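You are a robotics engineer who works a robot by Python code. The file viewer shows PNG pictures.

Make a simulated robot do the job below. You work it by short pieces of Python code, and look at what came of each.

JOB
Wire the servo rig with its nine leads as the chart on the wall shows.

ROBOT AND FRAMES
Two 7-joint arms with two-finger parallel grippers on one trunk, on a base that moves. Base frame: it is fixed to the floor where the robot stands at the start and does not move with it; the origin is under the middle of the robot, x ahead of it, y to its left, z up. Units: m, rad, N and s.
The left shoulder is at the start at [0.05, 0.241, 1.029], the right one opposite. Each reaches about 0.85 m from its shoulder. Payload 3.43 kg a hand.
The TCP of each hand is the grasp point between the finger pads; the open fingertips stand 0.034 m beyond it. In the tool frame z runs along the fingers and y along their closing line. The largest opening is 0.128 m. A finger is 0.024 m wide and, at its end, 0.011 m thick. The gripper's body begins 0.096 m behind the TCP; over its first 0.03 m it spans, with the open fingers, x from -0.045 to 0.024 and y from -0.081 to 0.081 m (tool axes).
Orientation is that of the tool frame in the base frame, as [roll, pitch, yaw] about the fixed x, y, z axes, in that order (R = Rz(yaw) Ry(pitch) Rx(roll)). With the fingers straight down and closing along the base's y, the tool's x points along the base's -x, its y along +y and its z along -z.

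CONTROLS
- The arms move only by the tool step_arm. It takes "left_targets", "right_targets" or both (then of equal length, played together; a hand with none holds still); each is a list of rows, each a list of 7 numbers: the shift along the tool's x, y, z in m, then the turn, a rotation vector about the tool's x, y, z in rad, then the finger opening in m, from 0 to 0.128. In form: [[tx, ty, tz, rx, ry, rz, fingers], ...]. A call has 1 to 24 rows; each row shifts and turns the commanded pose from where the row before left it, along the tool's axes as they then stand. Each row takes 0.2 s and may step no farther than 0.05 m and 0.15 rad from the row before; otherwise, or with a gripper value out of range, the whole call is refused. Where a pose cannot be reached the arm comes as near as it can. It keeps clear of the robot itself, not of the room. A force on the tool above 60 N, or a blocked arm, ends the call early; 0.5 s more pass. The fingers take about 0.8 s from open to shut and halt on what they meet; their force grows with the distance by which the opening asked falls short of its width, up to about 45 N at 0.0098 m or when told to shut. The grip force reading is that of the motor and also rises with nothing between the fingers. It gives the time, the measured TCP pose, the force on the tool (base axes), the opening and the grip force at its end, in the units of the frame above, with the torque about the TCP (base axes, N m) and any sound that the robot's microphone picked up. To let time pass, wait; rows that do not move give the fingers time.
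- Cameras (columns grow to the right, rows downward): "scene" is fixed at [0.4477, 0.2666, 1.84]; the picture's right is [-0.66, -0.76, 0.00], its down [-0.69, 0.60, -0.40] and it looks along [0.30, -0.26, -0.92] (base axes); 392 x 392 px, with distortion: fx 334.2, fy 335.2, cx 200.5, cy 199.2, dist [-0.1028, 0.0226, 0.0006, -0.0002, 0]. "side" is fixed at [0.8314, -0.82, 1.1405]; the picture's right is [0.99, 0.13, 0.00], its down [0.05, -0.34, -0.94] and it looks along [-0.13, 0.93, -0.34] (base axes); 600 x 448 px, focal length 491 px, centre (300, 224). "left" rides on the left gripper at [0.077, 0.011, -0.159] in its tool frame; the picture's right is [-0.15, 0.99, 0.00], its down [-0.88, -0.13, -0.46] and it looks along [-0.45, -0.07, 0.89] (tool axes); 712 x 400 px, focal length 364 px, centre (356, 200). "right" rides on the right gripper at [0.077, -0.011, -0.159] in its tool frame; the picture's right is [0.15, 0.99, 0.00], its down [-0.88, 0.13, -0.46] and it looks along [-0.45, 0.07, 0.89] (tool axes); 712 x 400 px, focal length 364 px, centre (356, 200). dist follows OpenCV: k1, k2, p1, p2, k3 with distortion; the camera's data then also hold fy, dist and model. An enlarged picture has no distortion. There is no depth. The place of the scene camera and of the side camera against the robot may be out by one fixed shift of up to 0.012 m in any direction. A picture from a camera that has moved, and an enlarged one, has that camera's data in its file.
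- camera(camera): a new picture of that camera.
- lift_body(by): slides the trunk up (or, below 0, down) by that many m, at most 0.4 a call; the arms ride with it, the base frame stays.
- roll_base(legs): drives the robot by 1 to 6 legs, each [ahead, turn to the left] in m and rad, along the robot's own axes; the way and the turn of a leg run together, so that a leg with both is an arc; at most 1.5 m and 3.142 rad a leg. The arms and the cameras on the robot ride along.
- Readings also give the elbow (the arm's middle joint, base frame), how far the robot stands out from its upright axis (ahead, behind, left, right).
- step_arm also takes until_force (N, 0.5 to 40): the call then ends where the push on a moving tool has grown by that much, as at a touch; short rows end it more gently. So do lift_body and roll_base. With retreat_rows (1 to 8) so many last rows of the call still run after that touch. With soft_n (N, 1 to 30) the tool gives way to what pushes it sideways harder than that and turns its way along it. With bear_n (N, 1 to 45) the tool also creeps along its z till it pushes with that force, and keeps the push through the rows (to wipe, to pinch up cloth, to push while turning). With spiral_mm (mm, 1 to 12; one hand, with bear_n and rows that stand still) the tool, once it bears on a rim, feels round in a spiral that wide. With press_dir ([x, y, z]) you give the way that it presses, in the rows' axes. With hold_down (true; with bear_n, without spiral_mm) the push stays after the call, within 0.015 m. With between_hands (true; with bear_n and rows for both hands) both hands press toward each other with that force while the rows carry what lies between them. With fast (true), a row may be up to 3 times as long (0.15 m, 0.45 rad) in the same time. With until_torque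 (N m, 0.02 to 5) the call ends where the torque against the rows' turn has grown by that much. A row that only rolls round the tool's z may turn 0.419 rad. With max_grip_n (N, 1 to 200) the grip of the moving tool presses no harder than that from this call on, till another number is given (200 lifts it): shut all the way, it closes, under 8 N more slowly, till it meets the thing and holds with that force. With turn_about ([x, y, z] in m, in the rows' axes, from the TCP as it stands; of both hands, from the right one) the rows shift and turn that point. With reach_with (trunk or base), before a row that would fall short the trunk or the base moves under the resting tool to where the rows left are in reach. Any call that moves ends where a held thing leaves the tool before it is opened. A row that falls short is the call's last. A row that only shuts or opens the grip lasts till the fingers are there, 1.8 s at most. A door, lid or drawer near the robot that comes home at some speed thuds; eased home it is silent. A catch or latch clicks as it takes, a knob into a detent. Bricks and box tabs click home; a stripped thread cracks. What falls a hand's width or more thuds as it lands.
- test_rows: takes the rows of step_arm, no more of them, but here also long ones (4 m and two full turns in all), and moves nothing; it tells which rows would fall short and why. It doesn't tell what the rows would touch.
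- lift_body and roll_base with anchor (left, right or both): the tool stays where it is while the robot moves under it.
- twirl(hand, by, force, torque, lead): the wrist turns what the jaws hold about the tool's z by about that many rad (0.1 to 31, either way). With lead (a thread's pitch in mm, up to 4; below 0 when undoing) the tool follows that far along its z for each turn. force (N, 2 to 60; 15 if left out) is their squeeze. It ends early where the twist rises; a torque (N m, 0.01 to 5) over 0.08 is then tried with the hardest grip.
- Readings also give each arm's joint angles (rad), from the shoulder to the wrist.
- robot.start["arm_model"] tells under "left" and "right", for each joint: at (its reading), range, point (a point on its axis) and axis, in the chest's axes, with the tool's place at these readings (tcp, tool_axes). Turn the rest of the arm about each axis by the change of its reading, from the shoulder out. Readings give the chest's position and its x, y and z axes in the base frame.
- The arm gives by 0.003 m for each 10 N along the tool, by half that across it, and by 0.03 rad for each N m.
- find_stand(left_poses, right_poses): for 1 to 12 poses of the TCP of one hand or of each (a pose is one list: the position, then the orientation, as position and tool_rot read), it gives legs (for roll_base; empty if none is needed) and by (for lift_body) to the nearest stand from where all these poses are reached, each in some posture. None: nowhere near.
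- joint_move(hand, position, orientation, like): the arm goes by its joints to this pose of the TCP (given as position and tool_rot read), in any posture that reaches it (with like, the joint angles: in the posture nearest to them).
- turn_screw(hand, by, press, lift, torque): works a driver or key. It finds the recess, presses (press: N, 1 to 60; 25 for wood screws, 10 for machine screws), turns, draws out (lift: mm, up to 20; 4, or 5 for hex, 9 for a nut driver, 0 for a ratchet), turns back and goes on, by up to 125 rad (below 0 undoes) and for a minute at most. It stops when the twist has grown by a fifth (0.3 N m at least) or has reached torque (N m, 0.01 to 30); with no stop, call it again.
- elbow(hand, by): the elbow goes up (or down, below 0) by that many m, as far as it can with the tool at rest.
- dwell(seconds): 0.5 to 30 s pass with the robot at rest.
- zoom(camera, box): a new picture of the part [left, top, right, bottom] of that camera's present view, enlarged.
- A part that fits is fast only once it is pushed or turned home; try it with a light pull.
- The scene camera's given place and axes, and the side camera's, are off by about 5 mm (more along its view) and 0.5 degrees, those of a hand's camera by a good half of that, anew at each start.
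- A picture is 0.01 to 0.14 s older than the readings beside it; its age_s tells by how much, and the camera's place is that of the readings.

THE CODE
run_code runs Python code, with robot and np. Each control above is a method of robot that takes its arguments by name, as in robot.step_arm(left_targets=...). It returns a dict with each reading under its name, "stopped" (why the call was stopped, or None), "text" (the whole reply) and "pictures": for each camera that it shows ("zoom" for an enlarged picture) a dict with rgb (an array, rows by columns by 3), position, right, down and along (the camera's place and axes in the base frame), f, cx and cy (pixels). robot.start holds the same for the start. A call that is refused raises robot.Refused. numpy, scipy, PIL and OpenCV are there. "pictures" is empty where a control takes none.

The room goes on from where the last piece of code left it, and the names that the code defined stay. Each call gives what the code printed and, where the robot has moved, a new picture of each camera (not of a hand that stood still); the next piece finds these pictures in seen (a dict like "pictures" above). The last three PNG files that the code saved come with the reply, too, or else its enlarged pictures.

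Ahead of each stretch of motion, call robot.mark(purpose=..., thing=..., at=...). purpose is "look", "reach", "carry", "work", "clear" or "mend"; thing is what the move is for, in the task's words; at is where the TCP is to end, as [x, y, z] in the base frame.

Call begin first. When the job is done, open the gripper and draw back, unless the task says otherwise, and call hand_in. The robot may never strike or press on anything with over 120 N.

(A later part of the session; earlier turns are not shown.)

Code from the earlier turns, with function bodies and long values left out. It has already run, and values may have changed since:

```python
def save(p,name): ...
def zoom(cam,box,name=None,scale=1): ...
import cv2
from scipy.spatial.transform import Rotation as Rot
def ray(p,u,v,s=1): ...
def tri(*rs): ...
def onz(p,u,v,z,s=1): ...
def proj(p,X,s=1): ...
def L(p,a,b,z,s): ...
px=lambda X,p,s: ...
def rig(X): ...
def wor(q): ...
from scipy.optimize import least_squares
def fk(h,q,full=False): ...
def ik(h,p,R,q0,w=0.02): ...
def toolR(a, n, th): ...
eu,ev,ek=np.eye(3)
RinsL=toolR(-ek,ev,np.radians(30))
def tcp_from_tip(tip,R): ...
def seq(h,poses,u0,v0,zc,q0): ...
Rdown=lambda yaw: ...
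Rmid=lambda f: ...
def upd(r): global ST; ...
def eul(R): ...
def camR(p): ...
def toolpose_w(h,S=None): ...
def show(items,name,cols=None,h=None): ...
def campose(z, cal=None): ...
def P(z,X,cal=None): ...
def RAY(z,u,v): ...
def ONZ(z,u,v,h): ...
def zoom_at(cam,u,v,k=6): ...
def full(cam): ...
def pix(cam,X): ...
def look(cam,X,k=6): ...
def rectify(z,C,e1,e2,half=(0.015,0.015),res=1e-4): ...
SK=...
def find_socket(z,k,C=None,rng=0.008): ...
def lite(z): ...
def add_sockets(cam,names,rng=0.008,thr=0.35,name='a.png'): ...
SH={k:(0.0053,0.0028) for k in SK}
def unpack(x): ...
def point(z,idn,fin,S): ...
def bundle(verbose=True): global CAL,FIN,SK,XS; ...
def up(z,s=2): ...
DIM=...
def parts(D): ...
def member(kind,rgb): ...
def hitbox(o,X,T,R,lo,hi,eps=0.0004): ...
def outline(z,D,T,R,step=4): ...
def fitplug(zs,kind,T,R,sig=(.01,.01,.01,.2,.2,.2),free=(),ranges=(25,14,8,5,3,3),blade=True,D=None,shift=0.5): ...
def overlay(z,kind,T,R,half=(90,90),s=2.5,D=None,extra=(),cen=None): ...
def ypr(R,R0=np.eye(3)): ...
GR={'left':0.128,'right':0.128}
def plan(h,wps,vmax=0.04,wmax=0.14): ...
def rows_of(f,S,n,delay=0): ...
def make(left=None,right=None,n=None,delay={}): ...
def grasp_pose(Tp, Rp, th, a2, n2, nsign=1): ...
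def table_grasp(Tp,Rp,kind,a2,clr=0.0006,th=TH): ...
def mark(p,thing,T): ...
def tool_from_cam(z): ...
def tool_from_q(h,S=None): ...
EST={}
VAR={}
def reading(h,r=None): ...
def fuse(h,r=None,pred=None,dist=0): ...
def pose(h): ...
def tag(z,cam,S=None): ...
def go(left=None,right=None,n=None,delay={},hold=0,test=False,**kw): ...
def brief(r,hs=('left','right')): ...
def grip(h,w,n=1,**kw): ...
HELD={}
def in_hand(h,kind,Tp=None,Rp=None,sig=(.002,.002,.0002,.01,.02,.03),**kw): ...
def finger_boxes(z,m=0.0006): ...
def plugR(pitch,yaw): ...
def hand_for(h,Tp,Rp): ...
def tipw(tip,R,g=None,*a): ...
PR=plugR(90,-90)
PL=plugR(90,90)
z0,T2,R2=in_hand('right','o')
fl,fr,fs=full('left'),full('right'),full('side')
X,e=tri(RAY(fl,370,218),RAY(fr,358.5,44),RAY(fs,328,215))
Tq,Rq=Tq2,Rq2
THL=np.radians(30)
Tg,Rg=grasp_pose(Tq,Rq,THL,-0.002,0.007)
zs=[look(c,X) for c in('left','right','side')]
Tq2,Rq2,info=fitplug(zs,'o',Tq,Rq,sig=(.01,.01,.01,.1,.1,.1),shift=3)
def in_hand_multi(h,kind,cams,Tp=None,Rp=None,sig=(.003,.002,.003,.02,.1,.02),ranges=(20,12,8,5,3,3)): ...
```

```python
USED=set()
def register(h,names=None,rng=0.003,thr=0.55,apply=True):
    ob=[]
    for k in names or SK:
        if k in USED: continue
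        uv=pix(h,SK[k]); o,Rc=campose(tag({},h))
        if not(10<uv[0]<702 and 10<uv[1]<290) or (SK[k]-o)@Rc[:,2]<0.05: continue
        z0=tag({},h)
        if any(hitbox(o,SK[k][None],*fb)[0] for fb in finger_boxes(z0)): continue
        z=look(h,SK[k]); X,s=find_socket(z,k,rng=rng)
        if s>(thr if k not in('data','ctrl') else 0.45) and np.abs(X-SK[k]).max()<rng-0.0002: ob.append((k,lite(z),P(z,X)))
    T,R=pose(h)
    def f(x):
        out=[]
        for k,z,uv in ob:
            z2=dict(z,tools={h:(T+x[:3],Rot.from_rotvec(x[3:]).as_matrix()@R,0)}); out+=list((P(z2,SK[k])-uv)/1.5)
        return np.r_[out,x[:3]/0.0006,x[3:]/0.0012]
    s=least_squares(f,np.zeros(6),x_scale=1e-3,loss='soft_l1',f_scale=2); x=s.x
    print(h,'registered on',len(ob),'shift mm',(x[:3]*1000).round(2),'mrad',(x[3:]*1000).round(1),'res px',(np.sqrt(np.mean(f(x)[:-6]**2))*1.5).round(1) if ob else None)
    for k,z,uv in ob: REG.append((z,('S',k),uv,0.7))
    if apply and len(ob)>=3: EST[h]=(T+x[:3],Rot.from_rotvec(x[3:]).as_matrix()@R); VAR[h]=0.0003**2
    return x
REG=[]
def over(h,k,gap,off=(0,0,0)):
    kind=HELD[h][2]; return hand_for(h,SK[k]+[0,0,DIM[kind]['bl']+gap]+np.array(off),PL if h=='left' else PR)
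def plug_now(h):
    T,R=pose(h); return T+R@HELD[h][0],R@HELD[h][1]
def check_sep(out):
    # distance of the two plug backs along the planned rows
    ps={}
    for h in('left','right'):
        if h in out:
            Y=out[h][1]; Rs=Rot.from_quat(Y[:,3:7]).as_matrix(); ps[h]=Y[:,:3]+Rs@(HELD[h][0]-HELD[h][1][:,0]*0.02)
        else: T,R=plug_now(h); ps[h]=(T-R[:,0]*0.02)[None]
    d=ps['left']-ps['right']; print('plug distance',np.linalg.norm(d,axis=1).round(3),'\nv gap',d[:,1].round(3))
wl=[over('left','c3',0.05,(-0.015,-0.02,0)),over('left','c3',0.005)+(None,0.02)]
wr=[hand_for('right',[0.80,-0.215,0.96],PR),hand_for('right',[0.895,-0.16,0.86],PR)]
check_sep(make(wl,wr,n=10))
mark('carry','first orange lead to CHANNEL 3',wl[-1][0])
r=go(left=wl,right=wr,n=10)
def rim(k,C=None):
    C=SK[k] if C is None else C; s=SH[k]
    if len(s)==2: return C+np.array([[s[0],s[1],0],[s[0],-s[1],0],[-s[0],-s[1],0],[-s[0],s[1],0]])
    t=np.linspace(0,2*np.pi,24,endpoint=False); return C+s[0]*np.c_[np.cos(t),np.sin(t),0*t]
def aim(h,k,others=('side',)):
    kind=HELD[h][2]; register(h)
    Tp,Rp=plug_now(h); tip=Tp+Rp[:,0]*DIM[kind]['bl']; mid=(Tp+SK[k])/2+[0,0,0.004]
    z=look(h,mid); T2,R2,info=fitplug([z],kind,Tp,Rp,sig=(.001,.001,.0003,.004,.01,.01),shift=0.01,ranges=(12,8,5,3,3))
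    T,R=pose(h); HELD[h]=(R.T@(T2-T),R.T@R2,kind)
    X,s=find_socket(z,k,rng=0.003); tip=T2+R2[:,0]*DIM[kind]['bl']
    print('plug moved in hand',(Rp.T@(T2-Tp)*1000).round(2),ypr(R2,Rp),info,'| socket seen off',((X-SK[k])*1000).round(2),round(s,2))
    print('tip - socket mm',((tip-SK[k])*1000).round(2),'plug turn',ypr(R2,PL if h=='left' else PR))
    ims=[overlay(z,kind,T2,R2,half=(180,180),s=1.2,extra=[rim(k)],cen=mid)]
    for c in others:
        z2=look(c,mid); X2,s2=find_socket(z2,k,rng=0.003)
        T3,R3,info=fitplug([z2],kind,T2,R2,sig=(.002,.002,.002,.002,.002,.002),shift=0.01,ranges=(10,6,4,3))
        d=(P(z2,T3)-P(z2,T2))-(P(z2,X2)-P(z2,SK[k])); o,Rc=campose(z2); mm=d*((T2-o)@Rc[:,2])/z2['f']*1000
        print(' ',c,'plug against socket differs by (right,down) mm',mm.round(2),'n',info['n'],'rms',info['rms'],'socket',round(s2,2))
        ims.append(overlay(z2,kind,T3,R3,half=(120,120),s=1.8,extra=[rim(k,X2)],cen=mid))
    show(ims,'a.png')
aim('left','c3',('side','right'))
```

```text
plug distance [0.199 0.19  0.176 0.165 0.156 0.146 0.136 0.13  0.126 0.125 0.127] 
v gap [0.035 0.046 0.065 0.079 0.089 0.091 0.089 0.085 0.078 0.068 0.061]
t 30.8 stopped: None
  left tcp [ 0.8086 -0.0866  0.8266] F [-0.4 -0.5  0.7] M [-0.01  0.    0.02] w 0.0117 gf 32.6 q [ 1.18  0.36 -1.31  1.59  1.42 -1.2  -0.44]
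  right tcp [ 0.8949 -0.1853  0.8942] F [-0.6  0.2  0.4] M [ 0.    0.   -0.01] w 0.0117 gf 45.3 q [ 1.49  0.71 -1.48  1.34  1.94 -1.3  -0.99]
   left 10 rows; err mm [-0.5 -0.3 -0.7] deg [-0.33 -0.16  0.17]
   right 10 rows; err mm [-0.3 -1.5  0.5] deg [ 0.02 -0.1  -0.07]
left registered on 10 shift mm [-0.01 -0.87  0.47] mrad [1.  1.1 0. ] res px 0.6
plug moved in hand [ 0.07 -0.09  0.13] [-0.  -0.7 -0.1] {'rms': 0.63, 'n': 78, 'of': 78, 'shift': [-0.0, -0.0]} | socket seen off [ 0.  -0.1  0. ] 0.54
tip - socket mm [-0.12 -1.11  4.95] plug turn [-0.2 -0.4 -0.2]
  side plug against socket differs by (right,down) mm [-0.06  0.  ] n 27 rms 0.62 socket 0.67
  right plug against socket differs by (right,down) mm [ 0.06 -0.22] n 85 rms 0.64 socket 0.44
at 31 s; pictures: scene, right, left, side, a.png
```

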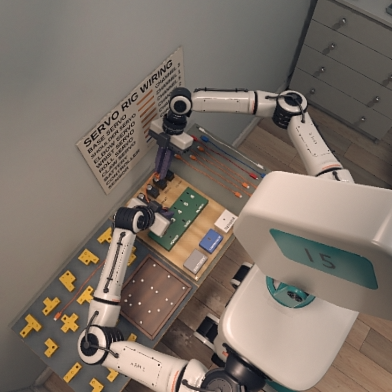

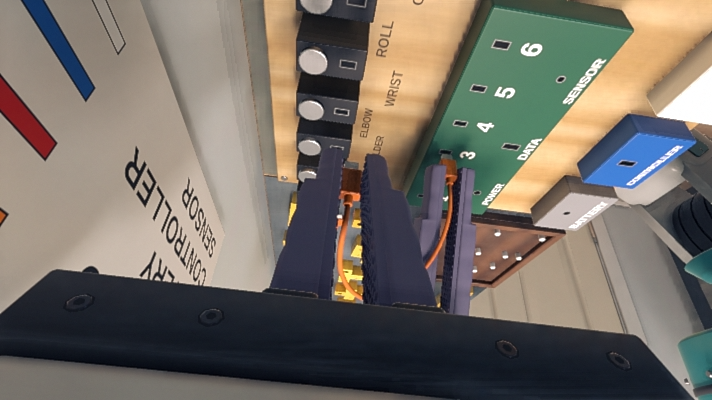

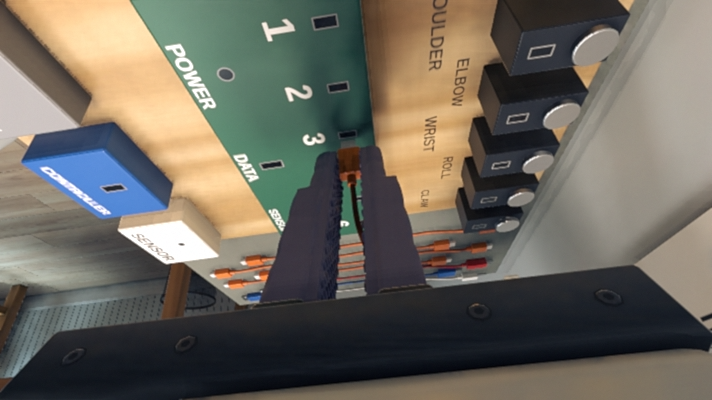

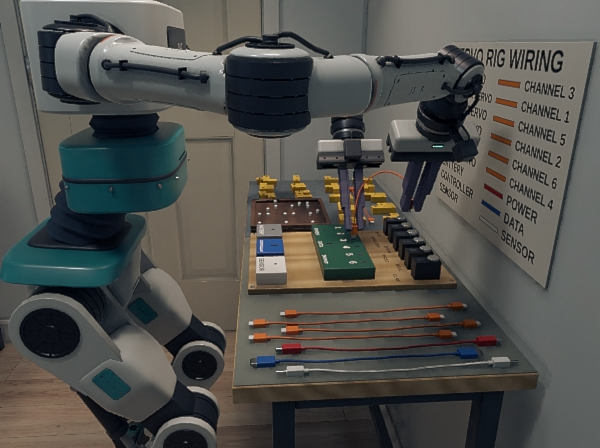

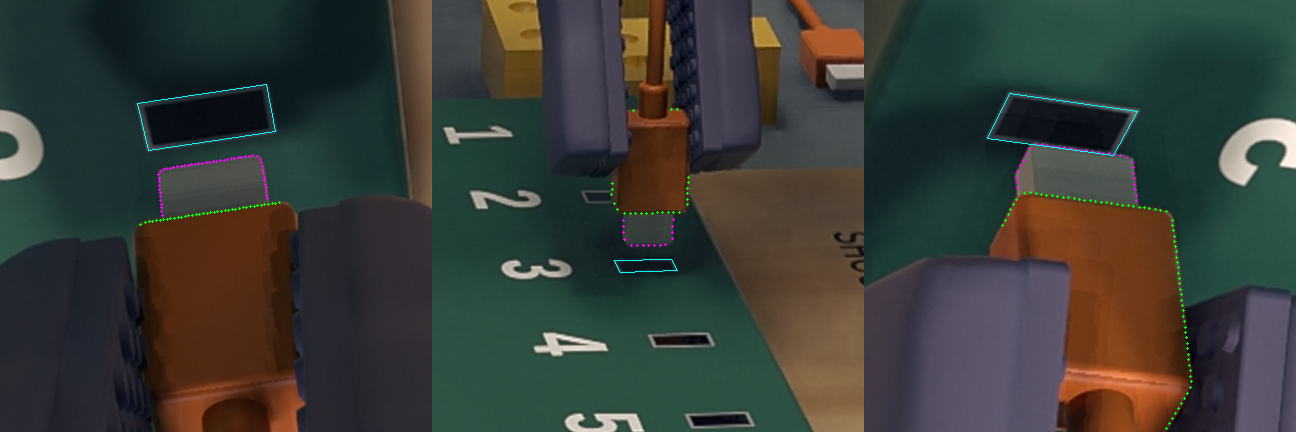

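```python
def depth(h,k):
    Tp,Rp=plug_now(h); return ((Tp-SK[k])*1000).round(2)
def push(h,k,extra=0.003,f=15):
    bl=DIM[HELD[h][2]]['bl']
    w=[over(h,k,0.002)+(None,0.002),over(h,k,-bl-extra)+(None,0.002)]
    r=go(**{h:w},until_force=f,hold=2); print('front face - socket mm',depth(h,k)); return r
def seat_view(h,k,others=('side',),name='a.png'):
    kind=HELD[h][2]; Tp,Rp=plug_now(h); Rs=PL if h=='left' else PR; ims=[]
    for c in (h,)+tuple(others):
        z=look(c,SK[k]+[0,0,0.006])
        T3,R3,info=fitplug([z],kind,SK[k],Rs,sig=(.003,.001,.0003,.004,.004,.01),shift=0.01,ranges=(14,8,5,3),blade=False)
        print(' ',c,'body front - socket mm',((T3-SK[k])*1000).round(2),info['n'],info['rms'])
        ims.append(overlay(z,kind,SK[k],Rs,half=(180,180) if c==h else (120,120),s=1.2 if c==h else 1.8,extra=[rim(k)]))
    show(ims,name)
mark('work','plug into CHANNEL 3',over('left','c3',-0.007)[0])
r=push('left','c3')
USED.add('c3'); register('left'); print(depth('left','c3')); seat_view('left','c3',('side','right'))
```

```text
t 33.2 stopped: None
  left tcp [ 0.8099 -0.0846  0.8169] F [-1.4  1.   7.1] M [-0.07  0.02  0.01] w 0.0117 gf 32.4 q [ 1.16  0.36 -1.31  1.57  1.42 -1.19 -0.48]
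   left 11 rows; err mm [1.  1.5 4.8] deg [-0.25 -0.02 -0.39]
front face - socket mm [0.92 1.29 1.84]
left registered on 10 shift mm [-0.56 -1.1  -0.11] mrad [ 1.3  2.5 -0.1] res px 0.6
[0.26 0.24 1.71]
  left body front - socket mm [0.16 0.02 1.49] 40 0.72
  side body front - socket mm [0.15 0.01 2.44] 15 0.33
  right body front - socket mm [1.03 0.04 1.47] 57 0.59
at 33 s; pictures: scene, left, side, a.png
```

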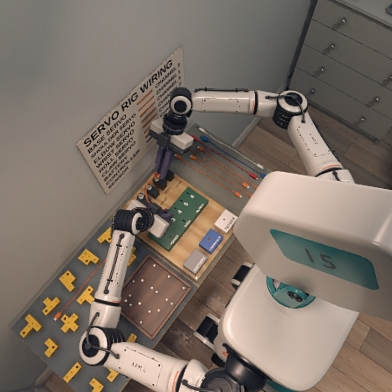

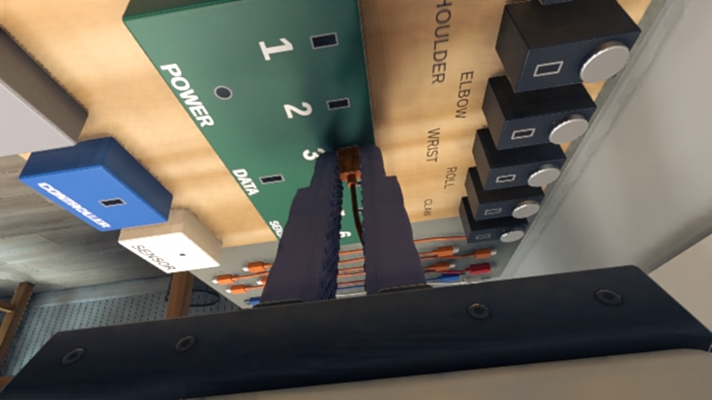

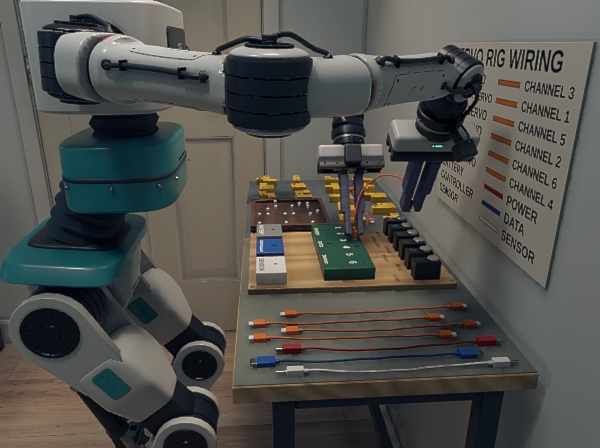

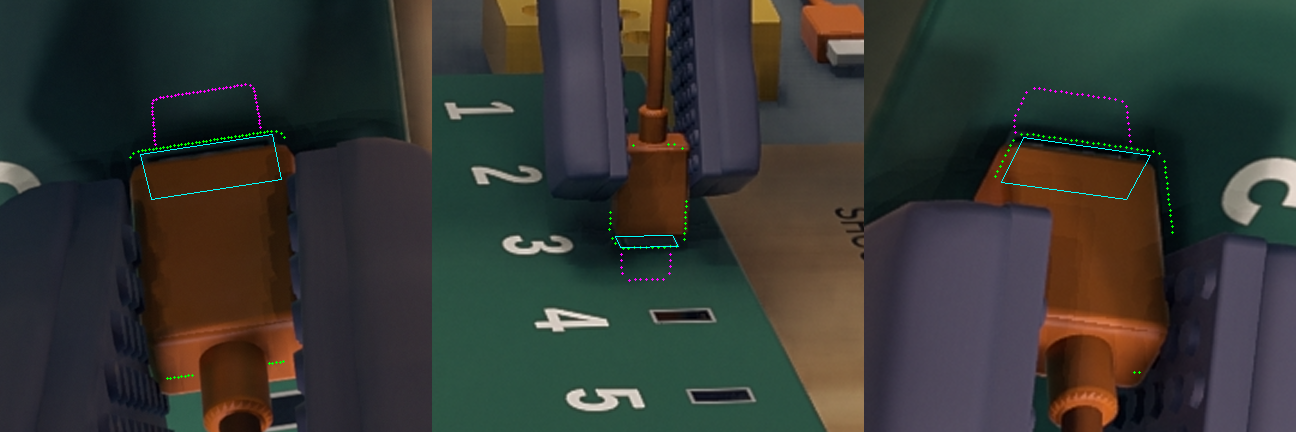

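```python
def nudge(h,d,n,hold=2,**kw):
    T,R=pose(h); row=list(R.T@np.array(d)/n)+[0,0,0,GR[h]]
    r=upd(robot.step_arm(**{h+'_targets':[row]*n+[[0]*6+[GR[h]]]*hold},**kw)); fuse(h,r); brief(r,[h]); return r
r=nudge('left',[0,0,-0.005],3,until_force=15)
register('left'); print(depth('left','c3')); seat_view('left','c3',('side','right'))
```

```text
t 34.4 stopped: None
  left tcp [ 0.8091 -0.0846  0.8148] F [-3.6  2.1 12.3] M [ 0.03  0.08 -0.06] w 0.0117 gf 32.4 q [ 1.16  0.36 -1.31  1.57  1.42 -1.18 -0.49]
   ['heard: snap']
left registered on 10 shift mm [ 0.2  -1.05  0.16] mrad [0.4 0.6 1.4] res px 0.4
[ 0.28  0.22 -0.08]
  left body front - socket mm [ 0.09  0.06 -0.3 ] 40 0.93
  side body front - socket mm [ 0.23 -0.    0.34] 14 0.31
  right body front - socket mm [ 1.22  0.03 -0.77] 58 0.72
at 34 s; pictures: scene, side, a.png
```

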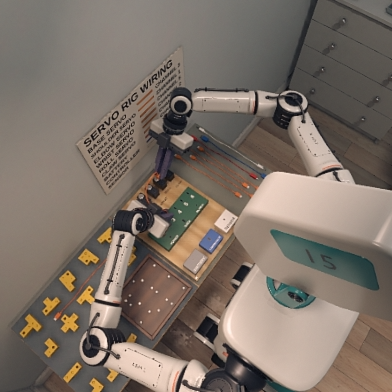

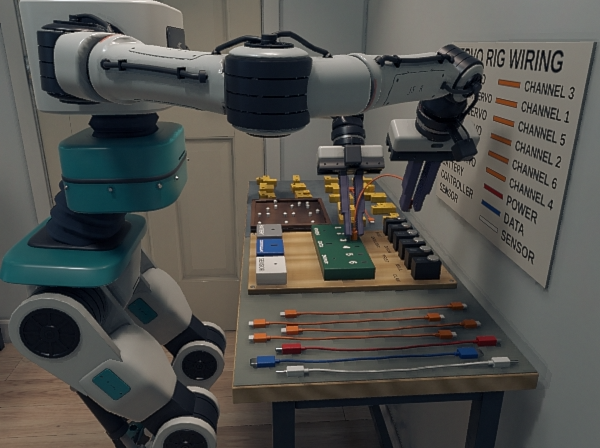

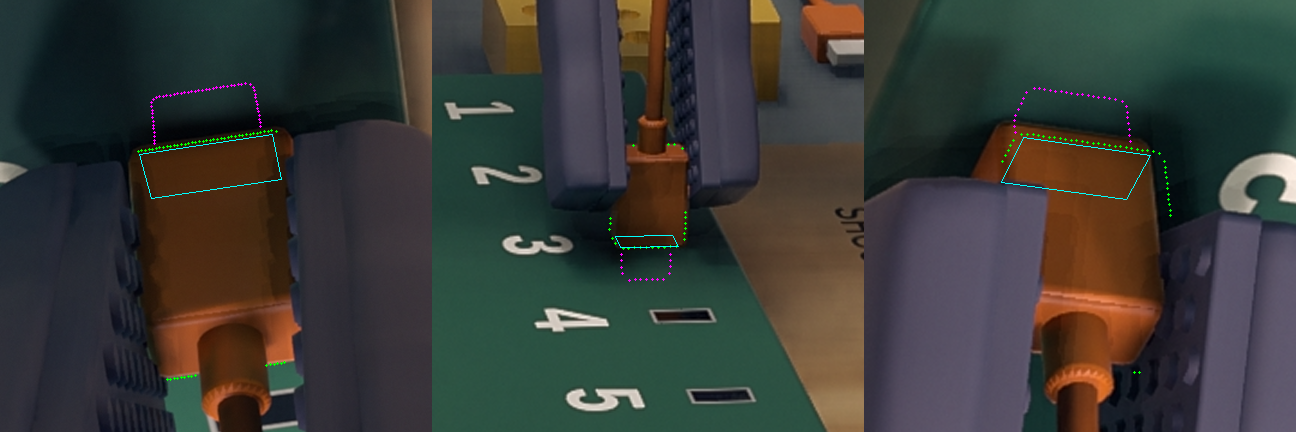

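```python
r=nudge('left',[0,0,0.010],3)
register('left'); print(depth('left','c3'))
```

```text
t 36.1 stopped: None
  left tcp [ 0.8094 -0.0852  0.8159] F [ 0.7 -1.8 -1.6] M [ 0.03 -0.03  0.03] w 0.0117 gf 32.9 q [ 1.16  0.36 -1.31  1.57  1.42 -1.19 -0.47]
left registered on 10 shift mm [-0.28 -0.79  0.33] mrad [ 1.1  1.3 -0.5] res px 0.6
[0.03 0.15 1.08]
at 36 s; pictures: scene, side, 284_zoom.png, 285_zoom.png, 286_zoom.png
```

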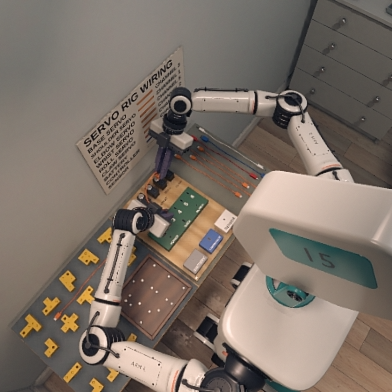

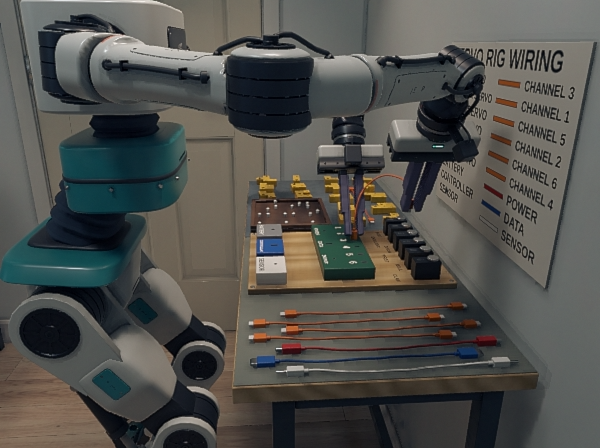

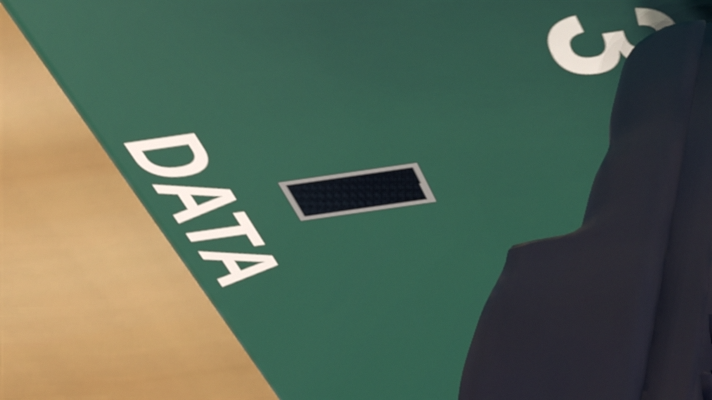

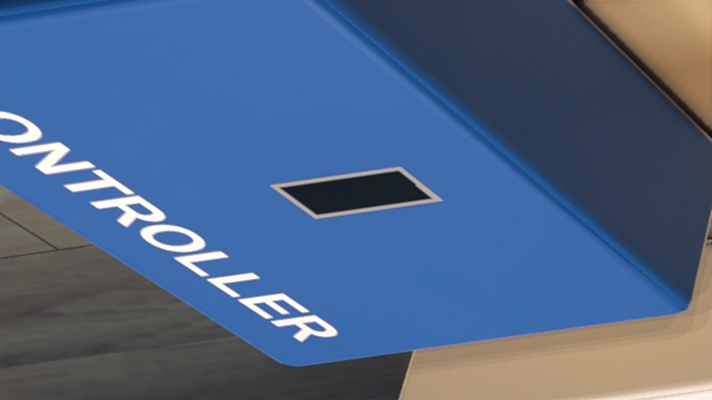

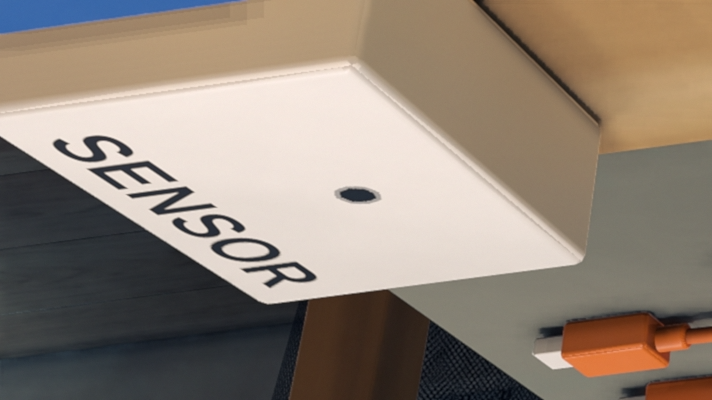

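```python
seat_view('left','c3',('side','right'))
zz=look('left',SK['data']); z2=look('left',SK['ctrl'])
show([rectify(zz,SK['data'],eu,-ev,(0.01,0.006),3e-5),rectify(z2,SK['ctrl'],eu,-ev,(0.01,0.006),3e-5)],'b.png')
```

```text
left body front - socket mm [-0.02  0.07  1.06] 40 0.69
  side body front - socket mm [-0.06  0.01  1.44] 15 0.33
  right body front - socket mm [0.13 0.01 1.29] 34 0.6
at 36 s; pictures: a.png, b.png
```

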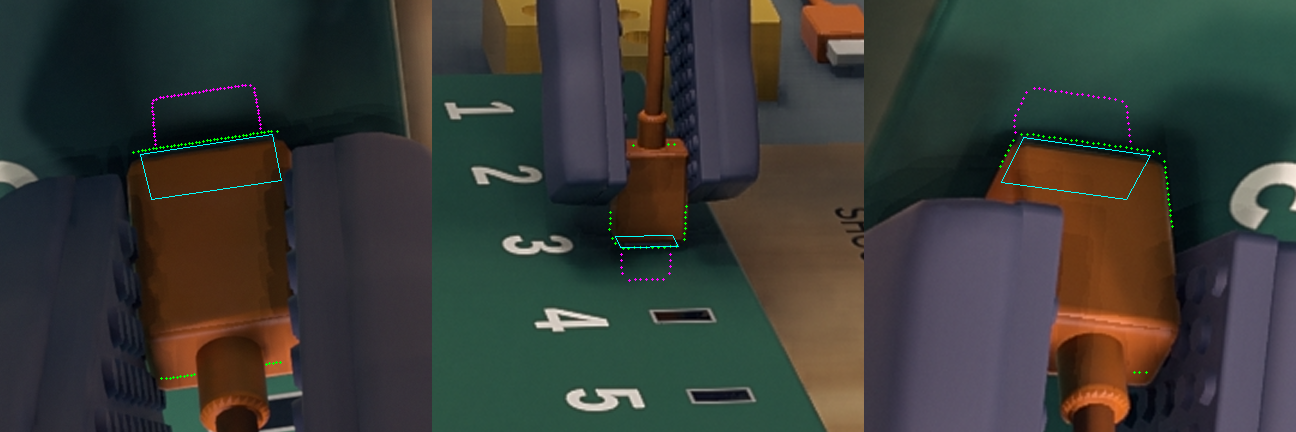

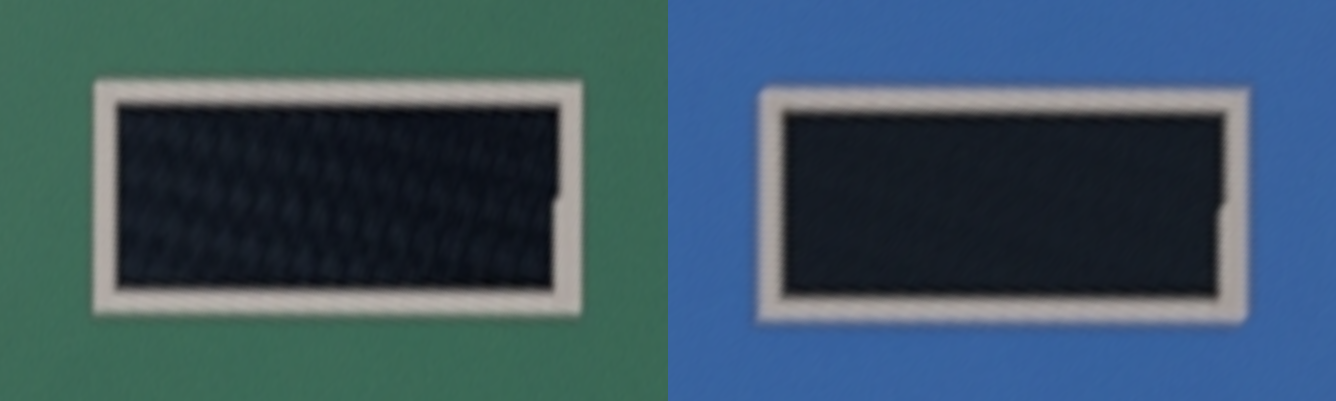

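```python
r=nudge('left',[0,0,-0.0035],2)
register('left'); print(depth('left','c3')); seat_view('left','c3',('side',))
```

```text
t 37.0 stopped: None
  left tcp [ 0.8091 -0.0852  0.816 ] F [ 1.2 -1.7  0.5] M [-0.06 -0.01  0.04] w 0.0117 gf 32.3 q [ 1.16  0.36 -1.31  1.57  1.42 -1.19 -0.48]
left registered on 10 shift mm [-0.17 -0.62  0.54] mrad [ 0.7  1.6 -0.7] res px 0.5
[-0.05  0.21  1.51]
  left body front - socket mm [-0.15  0.07  1.31] 41 0.82
  side body front - socket mm [-0.14  0.01  2.02] 14 0.32
at 37 s; pictures: scene, side, a.png
```

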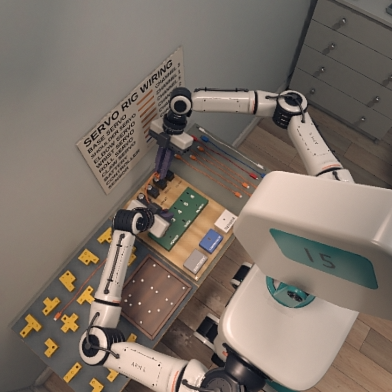

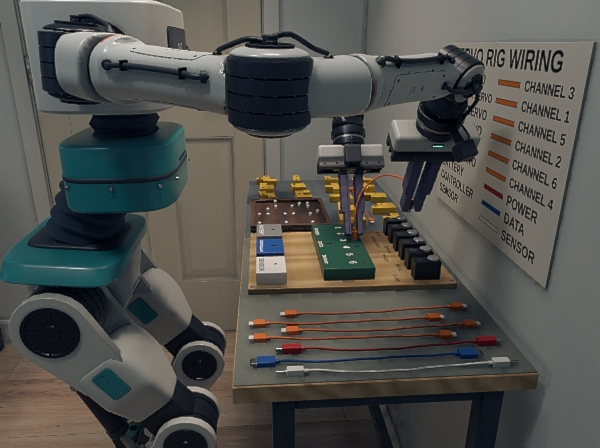

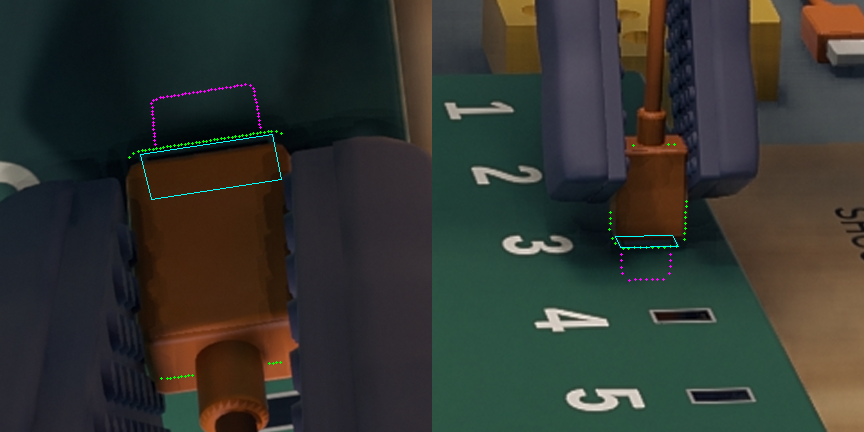

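```python
za=look('side',SK['c3']+[0,0,0.008]); zl=look('left',SK['c3']+[0,0,0.004])
r=upd(robot.dwell(seconds=2)); brief(r,['left'])
zb=look('side',SK['c3']+[0,0,0.008]); zl2=look('left',SK['c3']+[0,0,0.004])
def crop(z,X,half=(70,70),s=4,gain=1.0):
    c=P(z,X); Mx=np.array([[s,0,(half[0]-c[0])*s+(s-1)/2],[0,s,(half[1]-c[1])*s+(s-1)/2]])
    im=cv2.warpAffine(z['rgb'],Mx,(int(2*half[0]*s),int(2*half[1]*s)),flags=cv2.INTER_CUBIC)
    return (255*(im/255.)**(1/gain)).astype(np.uint8)
X=SK['c3']+[0,0,0.008]
show([crop(za,X,(60,70),3,1.8),crop(zb,X,(60,70),3,1.8),crop(zl,X,(120,140),1.5,1.8),crop(zl2,X,(120,140),1.5,1.8)],'a.png')
```

```text
t 39.0 stopped: None
  left tcp [ 0.8089 -0.0858  0.8166] F [ 1.8 -2.4  2.8] M [-0.12 -0.1   0.  ] w 0.0117 gf 32.1 q [ 1.16  0.36 -1.31  1.58  1.42 -1.19 -0.48]
at 39 s; pictures: scene, side, a.png
```

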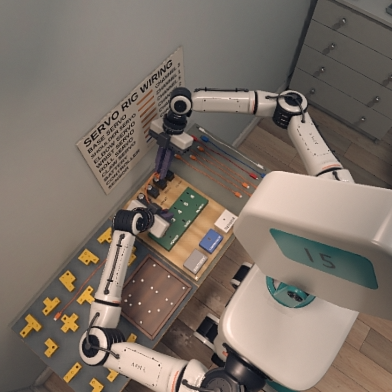

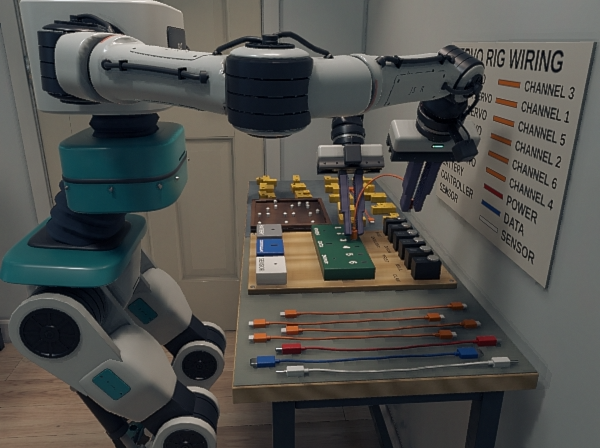

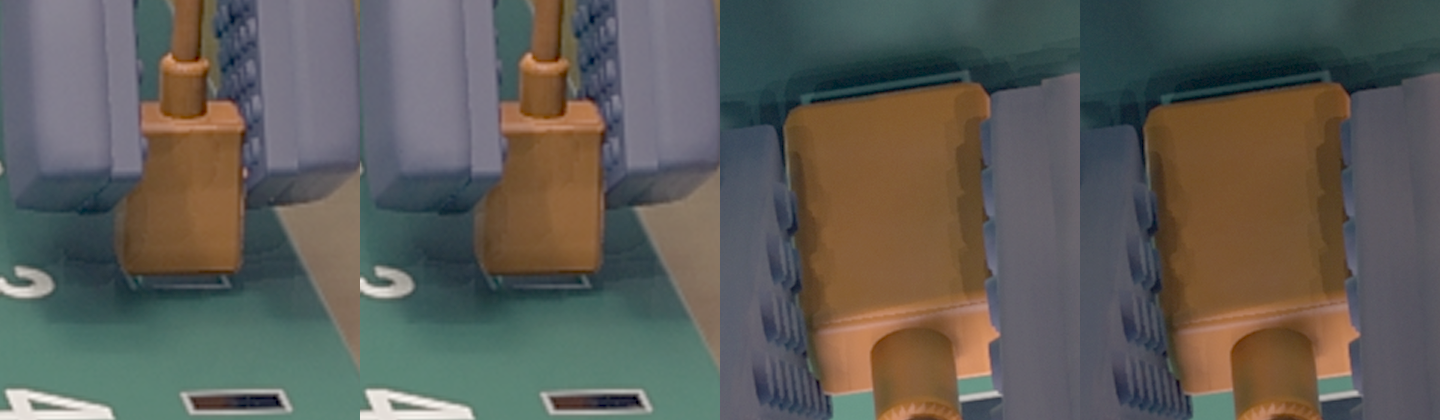

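```python
r=nudge('left',[0,0,-0.0065],3,hold=3,until_force=18)
register('left'); print(depth('left','c3')); seat_view('left','c3',('side',))
zb=look('side',X); zl2=look('left',X)
show([crop(zb,X,(60,70),3,1.8),crop(zl2,X,(120,140),1.5,1.8)],'a.png')
```

```text
t 40.4 stopped: None
  left tcp [ 0.8082 -0.0845  0.8147] F [ 1.2 -0.4  9.3] M [-0.13 -0.04  0.01] w 0.0117 gf 32.1 q [ 1.15  0.36 -1.31  1.57  1.41 -1.18 -0.48]
left registered on 10 shift mm [ 0.58 -1.    0.12] mrad [1.  1.2 0.6] res px 0.5
[-0.17  0.23 -0.17]
  left body front - socket mm [ 0.24  0.06 -0.29] 37 0.84
  side body front - socket mm [-0.35  0.01  0.32] 13 0.34
at 40 s; pictures: scene, side, a.png
```

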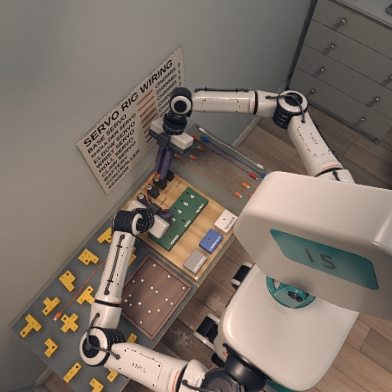

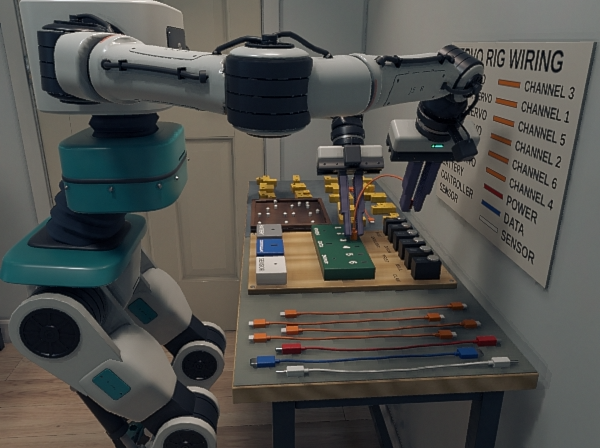

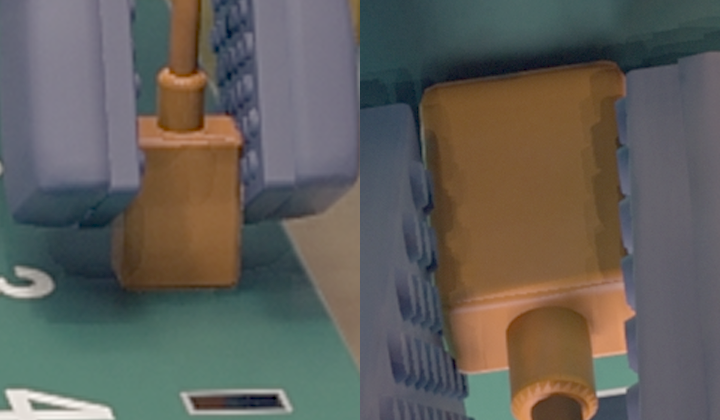

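```python
def release(h,up=0.006,w=0.021):
    T,R=pose(h); row=list(R.T@np.array([0,0,up/2]))+[0,0,0]
    r=upd(robot.step_arm(**{h+'_targets':[row+[GR[h]],row+[w],[0]*6+[w]]})); GR[h]=w; fuse(h,r); brief(r,[h]); return r
mark('clear','plug in CHANNEL 3',pose('left')[0]+[0,0.05,0.06])
r=release('left')
register('left'); print(depth('left','c3')); seat_view('left','c3',('side',))
zb=look('side',X); zl2=look('left',X)
show([crop(zb,X,(60,70),3,1.8),crop(zl2,X,(120,140),1.5,1.8)],'a.png')
```

```text
t 42.1 stopped: None
  left tcp [ 0.8092 -0.0852  0.8144] F [ 0.3 -0.5 -1.7] M [ 0.02  0.04 -0.04] w 0.0206 gf 0.0 q [ 1.16  0.36 -1.31  1.57  1.41 -1.19 -0.47]
left registered on 10 shift mm [ 0.19 -0.18 -0.3 ] mrad [ 0.9  0.7 -0.9] res px 0.5
[ 0.49  0.85 -1.07]
  left body front - socket mm [-0.3  -0.15 -0.24] 136 1.14
  side body front - socket mm [-0.53  0.01  0.25] 29 0.55
at 42 s; pictures: scene, left, side, a.png
```

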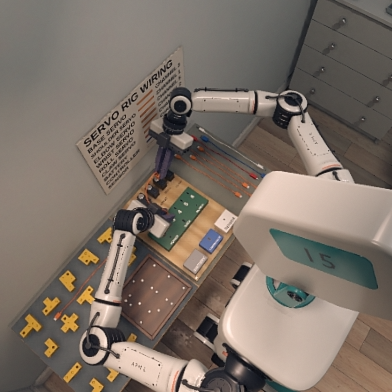

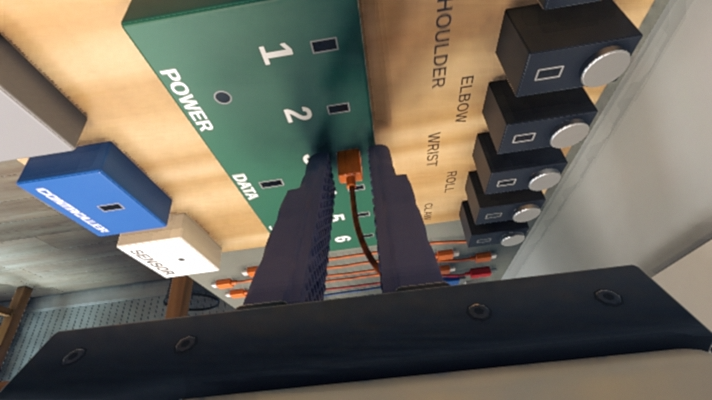

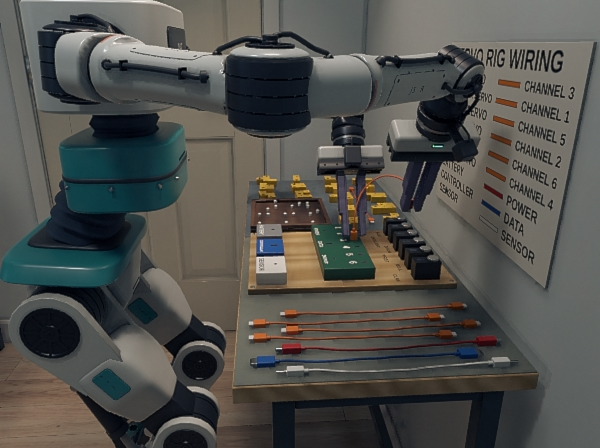

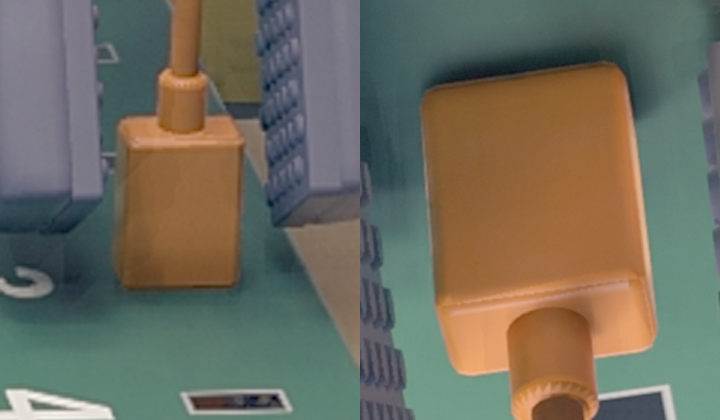

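```python
Tl,Rl=pose('left')
wl=[(Tl+[0,0.03,0.028],Rl,0.024,0.02),tipw((0.78,0.03,0.88),RinsL,0.04,0.035)]
wr=[over('right','base',0.035,(-0.003,-0.04,0)),over('right','base',0.005)+(None,0.02)]
mark('carry','first orange lead to BASE SERVO',wr[-1][0])
r=go(left=wl,right=wr,n=11,delay={'right':3})
aim('right','base',('side','left'))
```

```text
t 45.0 stopped: None
  left tcp [0.7792 0.0477 0.9081] F [-0.   0.9 -0.3] M [-0.01  0.    0.  ] w 0.043 gf 0.1 q [ 1.25  0.77 -1.16  1.9   1.66 -1.35 -0.51]
  right tcp [ 0.9045 -0.0356  0.8333] F [ 0.4 -0.4  0.1] M [-0.01 -0.01  0.04] w 0.0117 gf 45.0 q [ 1.42  0.34 -1.56  1.17  1.84 -1.12 -0.84]
   left 11 rows; err mm [-1.1  1.  -1.9] deg [ 0.03 -0.11  0.12]
   right 11 rows; err mm [ 0.3 -0.   0.5] deg [-0.03  0.04  0.01]
right registered on 6 shift mm [-0.58  1.38 -0.94] mrad [ 0.2 -0.6 -1.6] res px 0.6
plug moved in hand [ 0.03 -0.07 -0.01] [ 0.   0.2 -0. ] {'rms': 0.48, 'n': 69, 'of': 77, 'shift': [0.0, 0.0]} | socket seen off [0. 0. 0.] 0.71
tip - socket mm [-0.39  1.4   4.4 ] plug turn [ 0.1  0.2 -0. ]
  side plug against socket differs by (right,down) mm [0.04 0.05] n 12 rms 0.13 socket 0.63
  left plug against socket differs by (right,down) mm [-0.01  0.1 ] n 77 rms 0.97 socket 0.16
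at 45 s; pictures: scene, right, left, side, a.png
```

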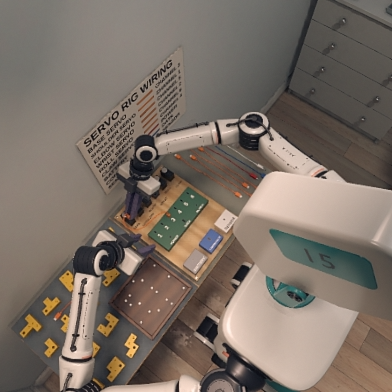

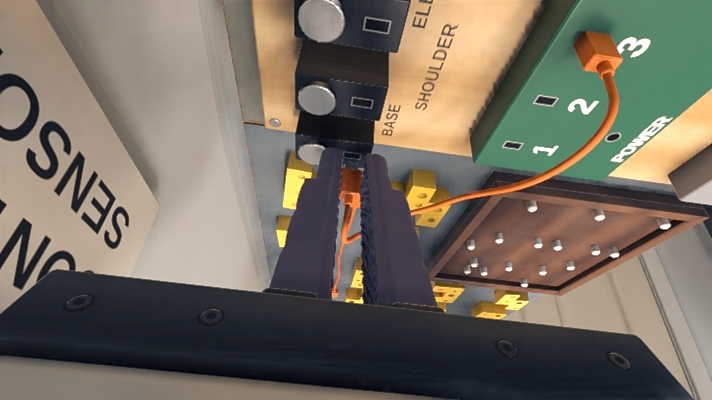

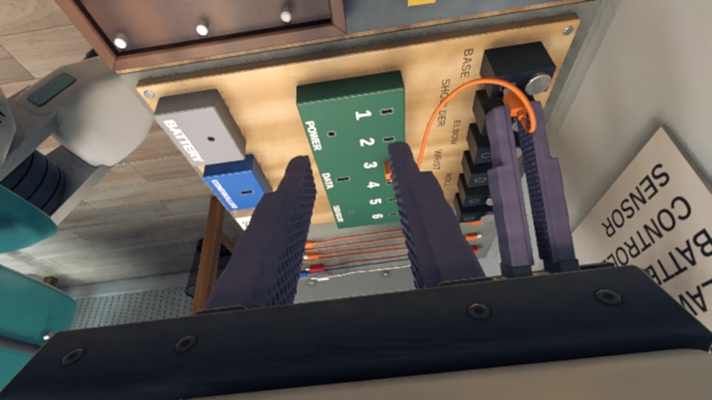

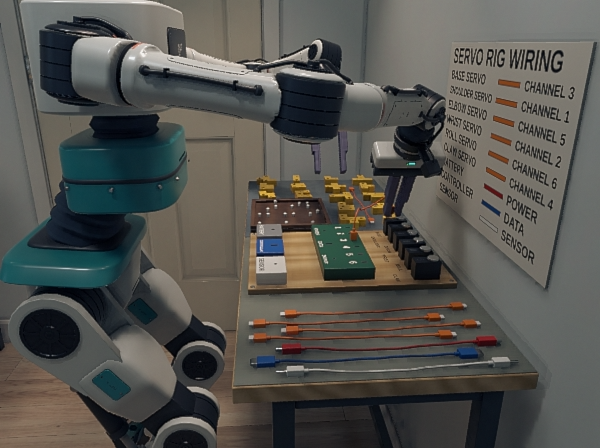

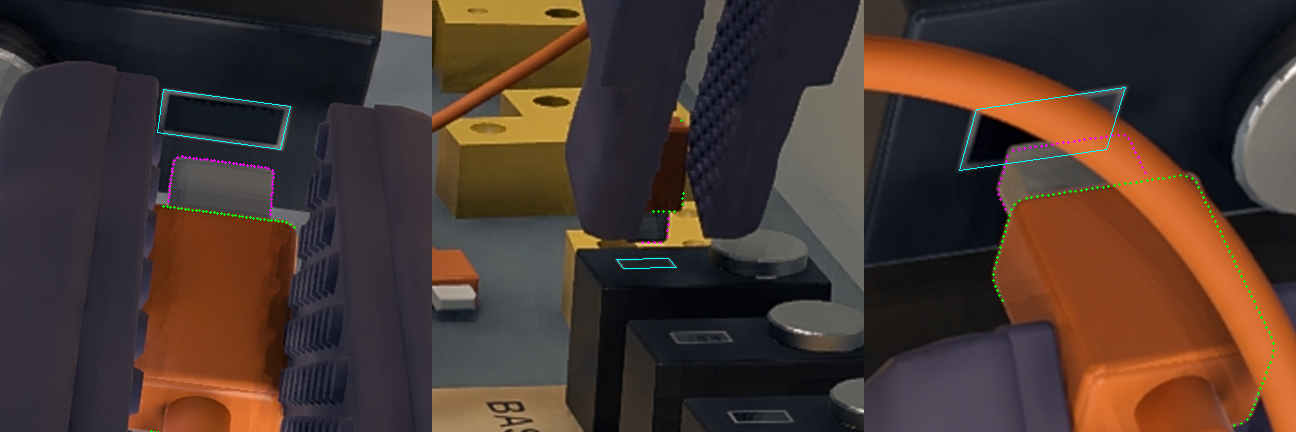

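```python
def push(h,k,extra=0.008,f=20):
    bl=DIM[HELD[h][2]]['bl']
    w=[over(h,k,0.002)+(None,0.0015),over(h,k,-0.002)+(None,0.002),over(h,k,-bl-extra)+(None,0.003)]
    r=go(**{h:w},until_force=f,hold=2); USED.add(k); register(h); print('front face - socket mm',depth(h,k)); return r
def seat_view(h,k,others=('side',),name='a.png'):
    kind=HELD[h][2]; Rs=PL if h=='left' else PR; ims=[]; X=SK[k]+[0,0,0.008]
    for c in (h,)+tuple(others):
        z=look(c,X)
        try:
            T3,R3,info=fitplug([z],kind,SK[k],Rs,sig=(.003,.001,.0003,.004,.004,.01),shift=0.01,ranges=(14,8,5,3),blade=False)
            print(' ',c,'body front - socket mm',((T3-SK[k])*1000).round(2),info['n'],info['rms'])
        except Exception as e: print(c,'no fit')
        ims.append(crop(z,X,(140,140) if c==h else (80,80),1.3 if c==h else 2.275,1.7))
    show(ims,name)
mark('work','plug into BASE SERVO',over('right','base',-0.007)[0])
r=push('right','base'); seat_view('right','base',('side','left'))
```

```text
t 47.6 stopped: None
  right tcp [ 0.9053 -0.0362  0.8218] F [-2.2 -4.3 13.4] M [0.13 0.02 0.07] w 0.0117 gf 44.9 q [ 1.4   0.34 -1.55  1.15  1.83 -1.1  -0.86]
   ['heard: snap']
   right 12 rows; err mm [ 1.  -0.7  8.8] deg [ 0.39 -0.33  0.06]
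right registered on 4 shift mm [-0.98  0.19 -0.76] mrad [-0.1 -0.2 -0.5] res px 0.4
front face - socket mm [ 0.17 -0.27  0.18]
  right body front - socket mm [ 0.15 -0.09 -0.16] 37 0.42
  side body front - socket mm [ 0.15 -0.    0.27] 5 0.07
  left body front - socket mm [ 1.18  0.1  -1.11] 40 1.09
at 48 s; pictures: scene, right, left, side, a.png
```

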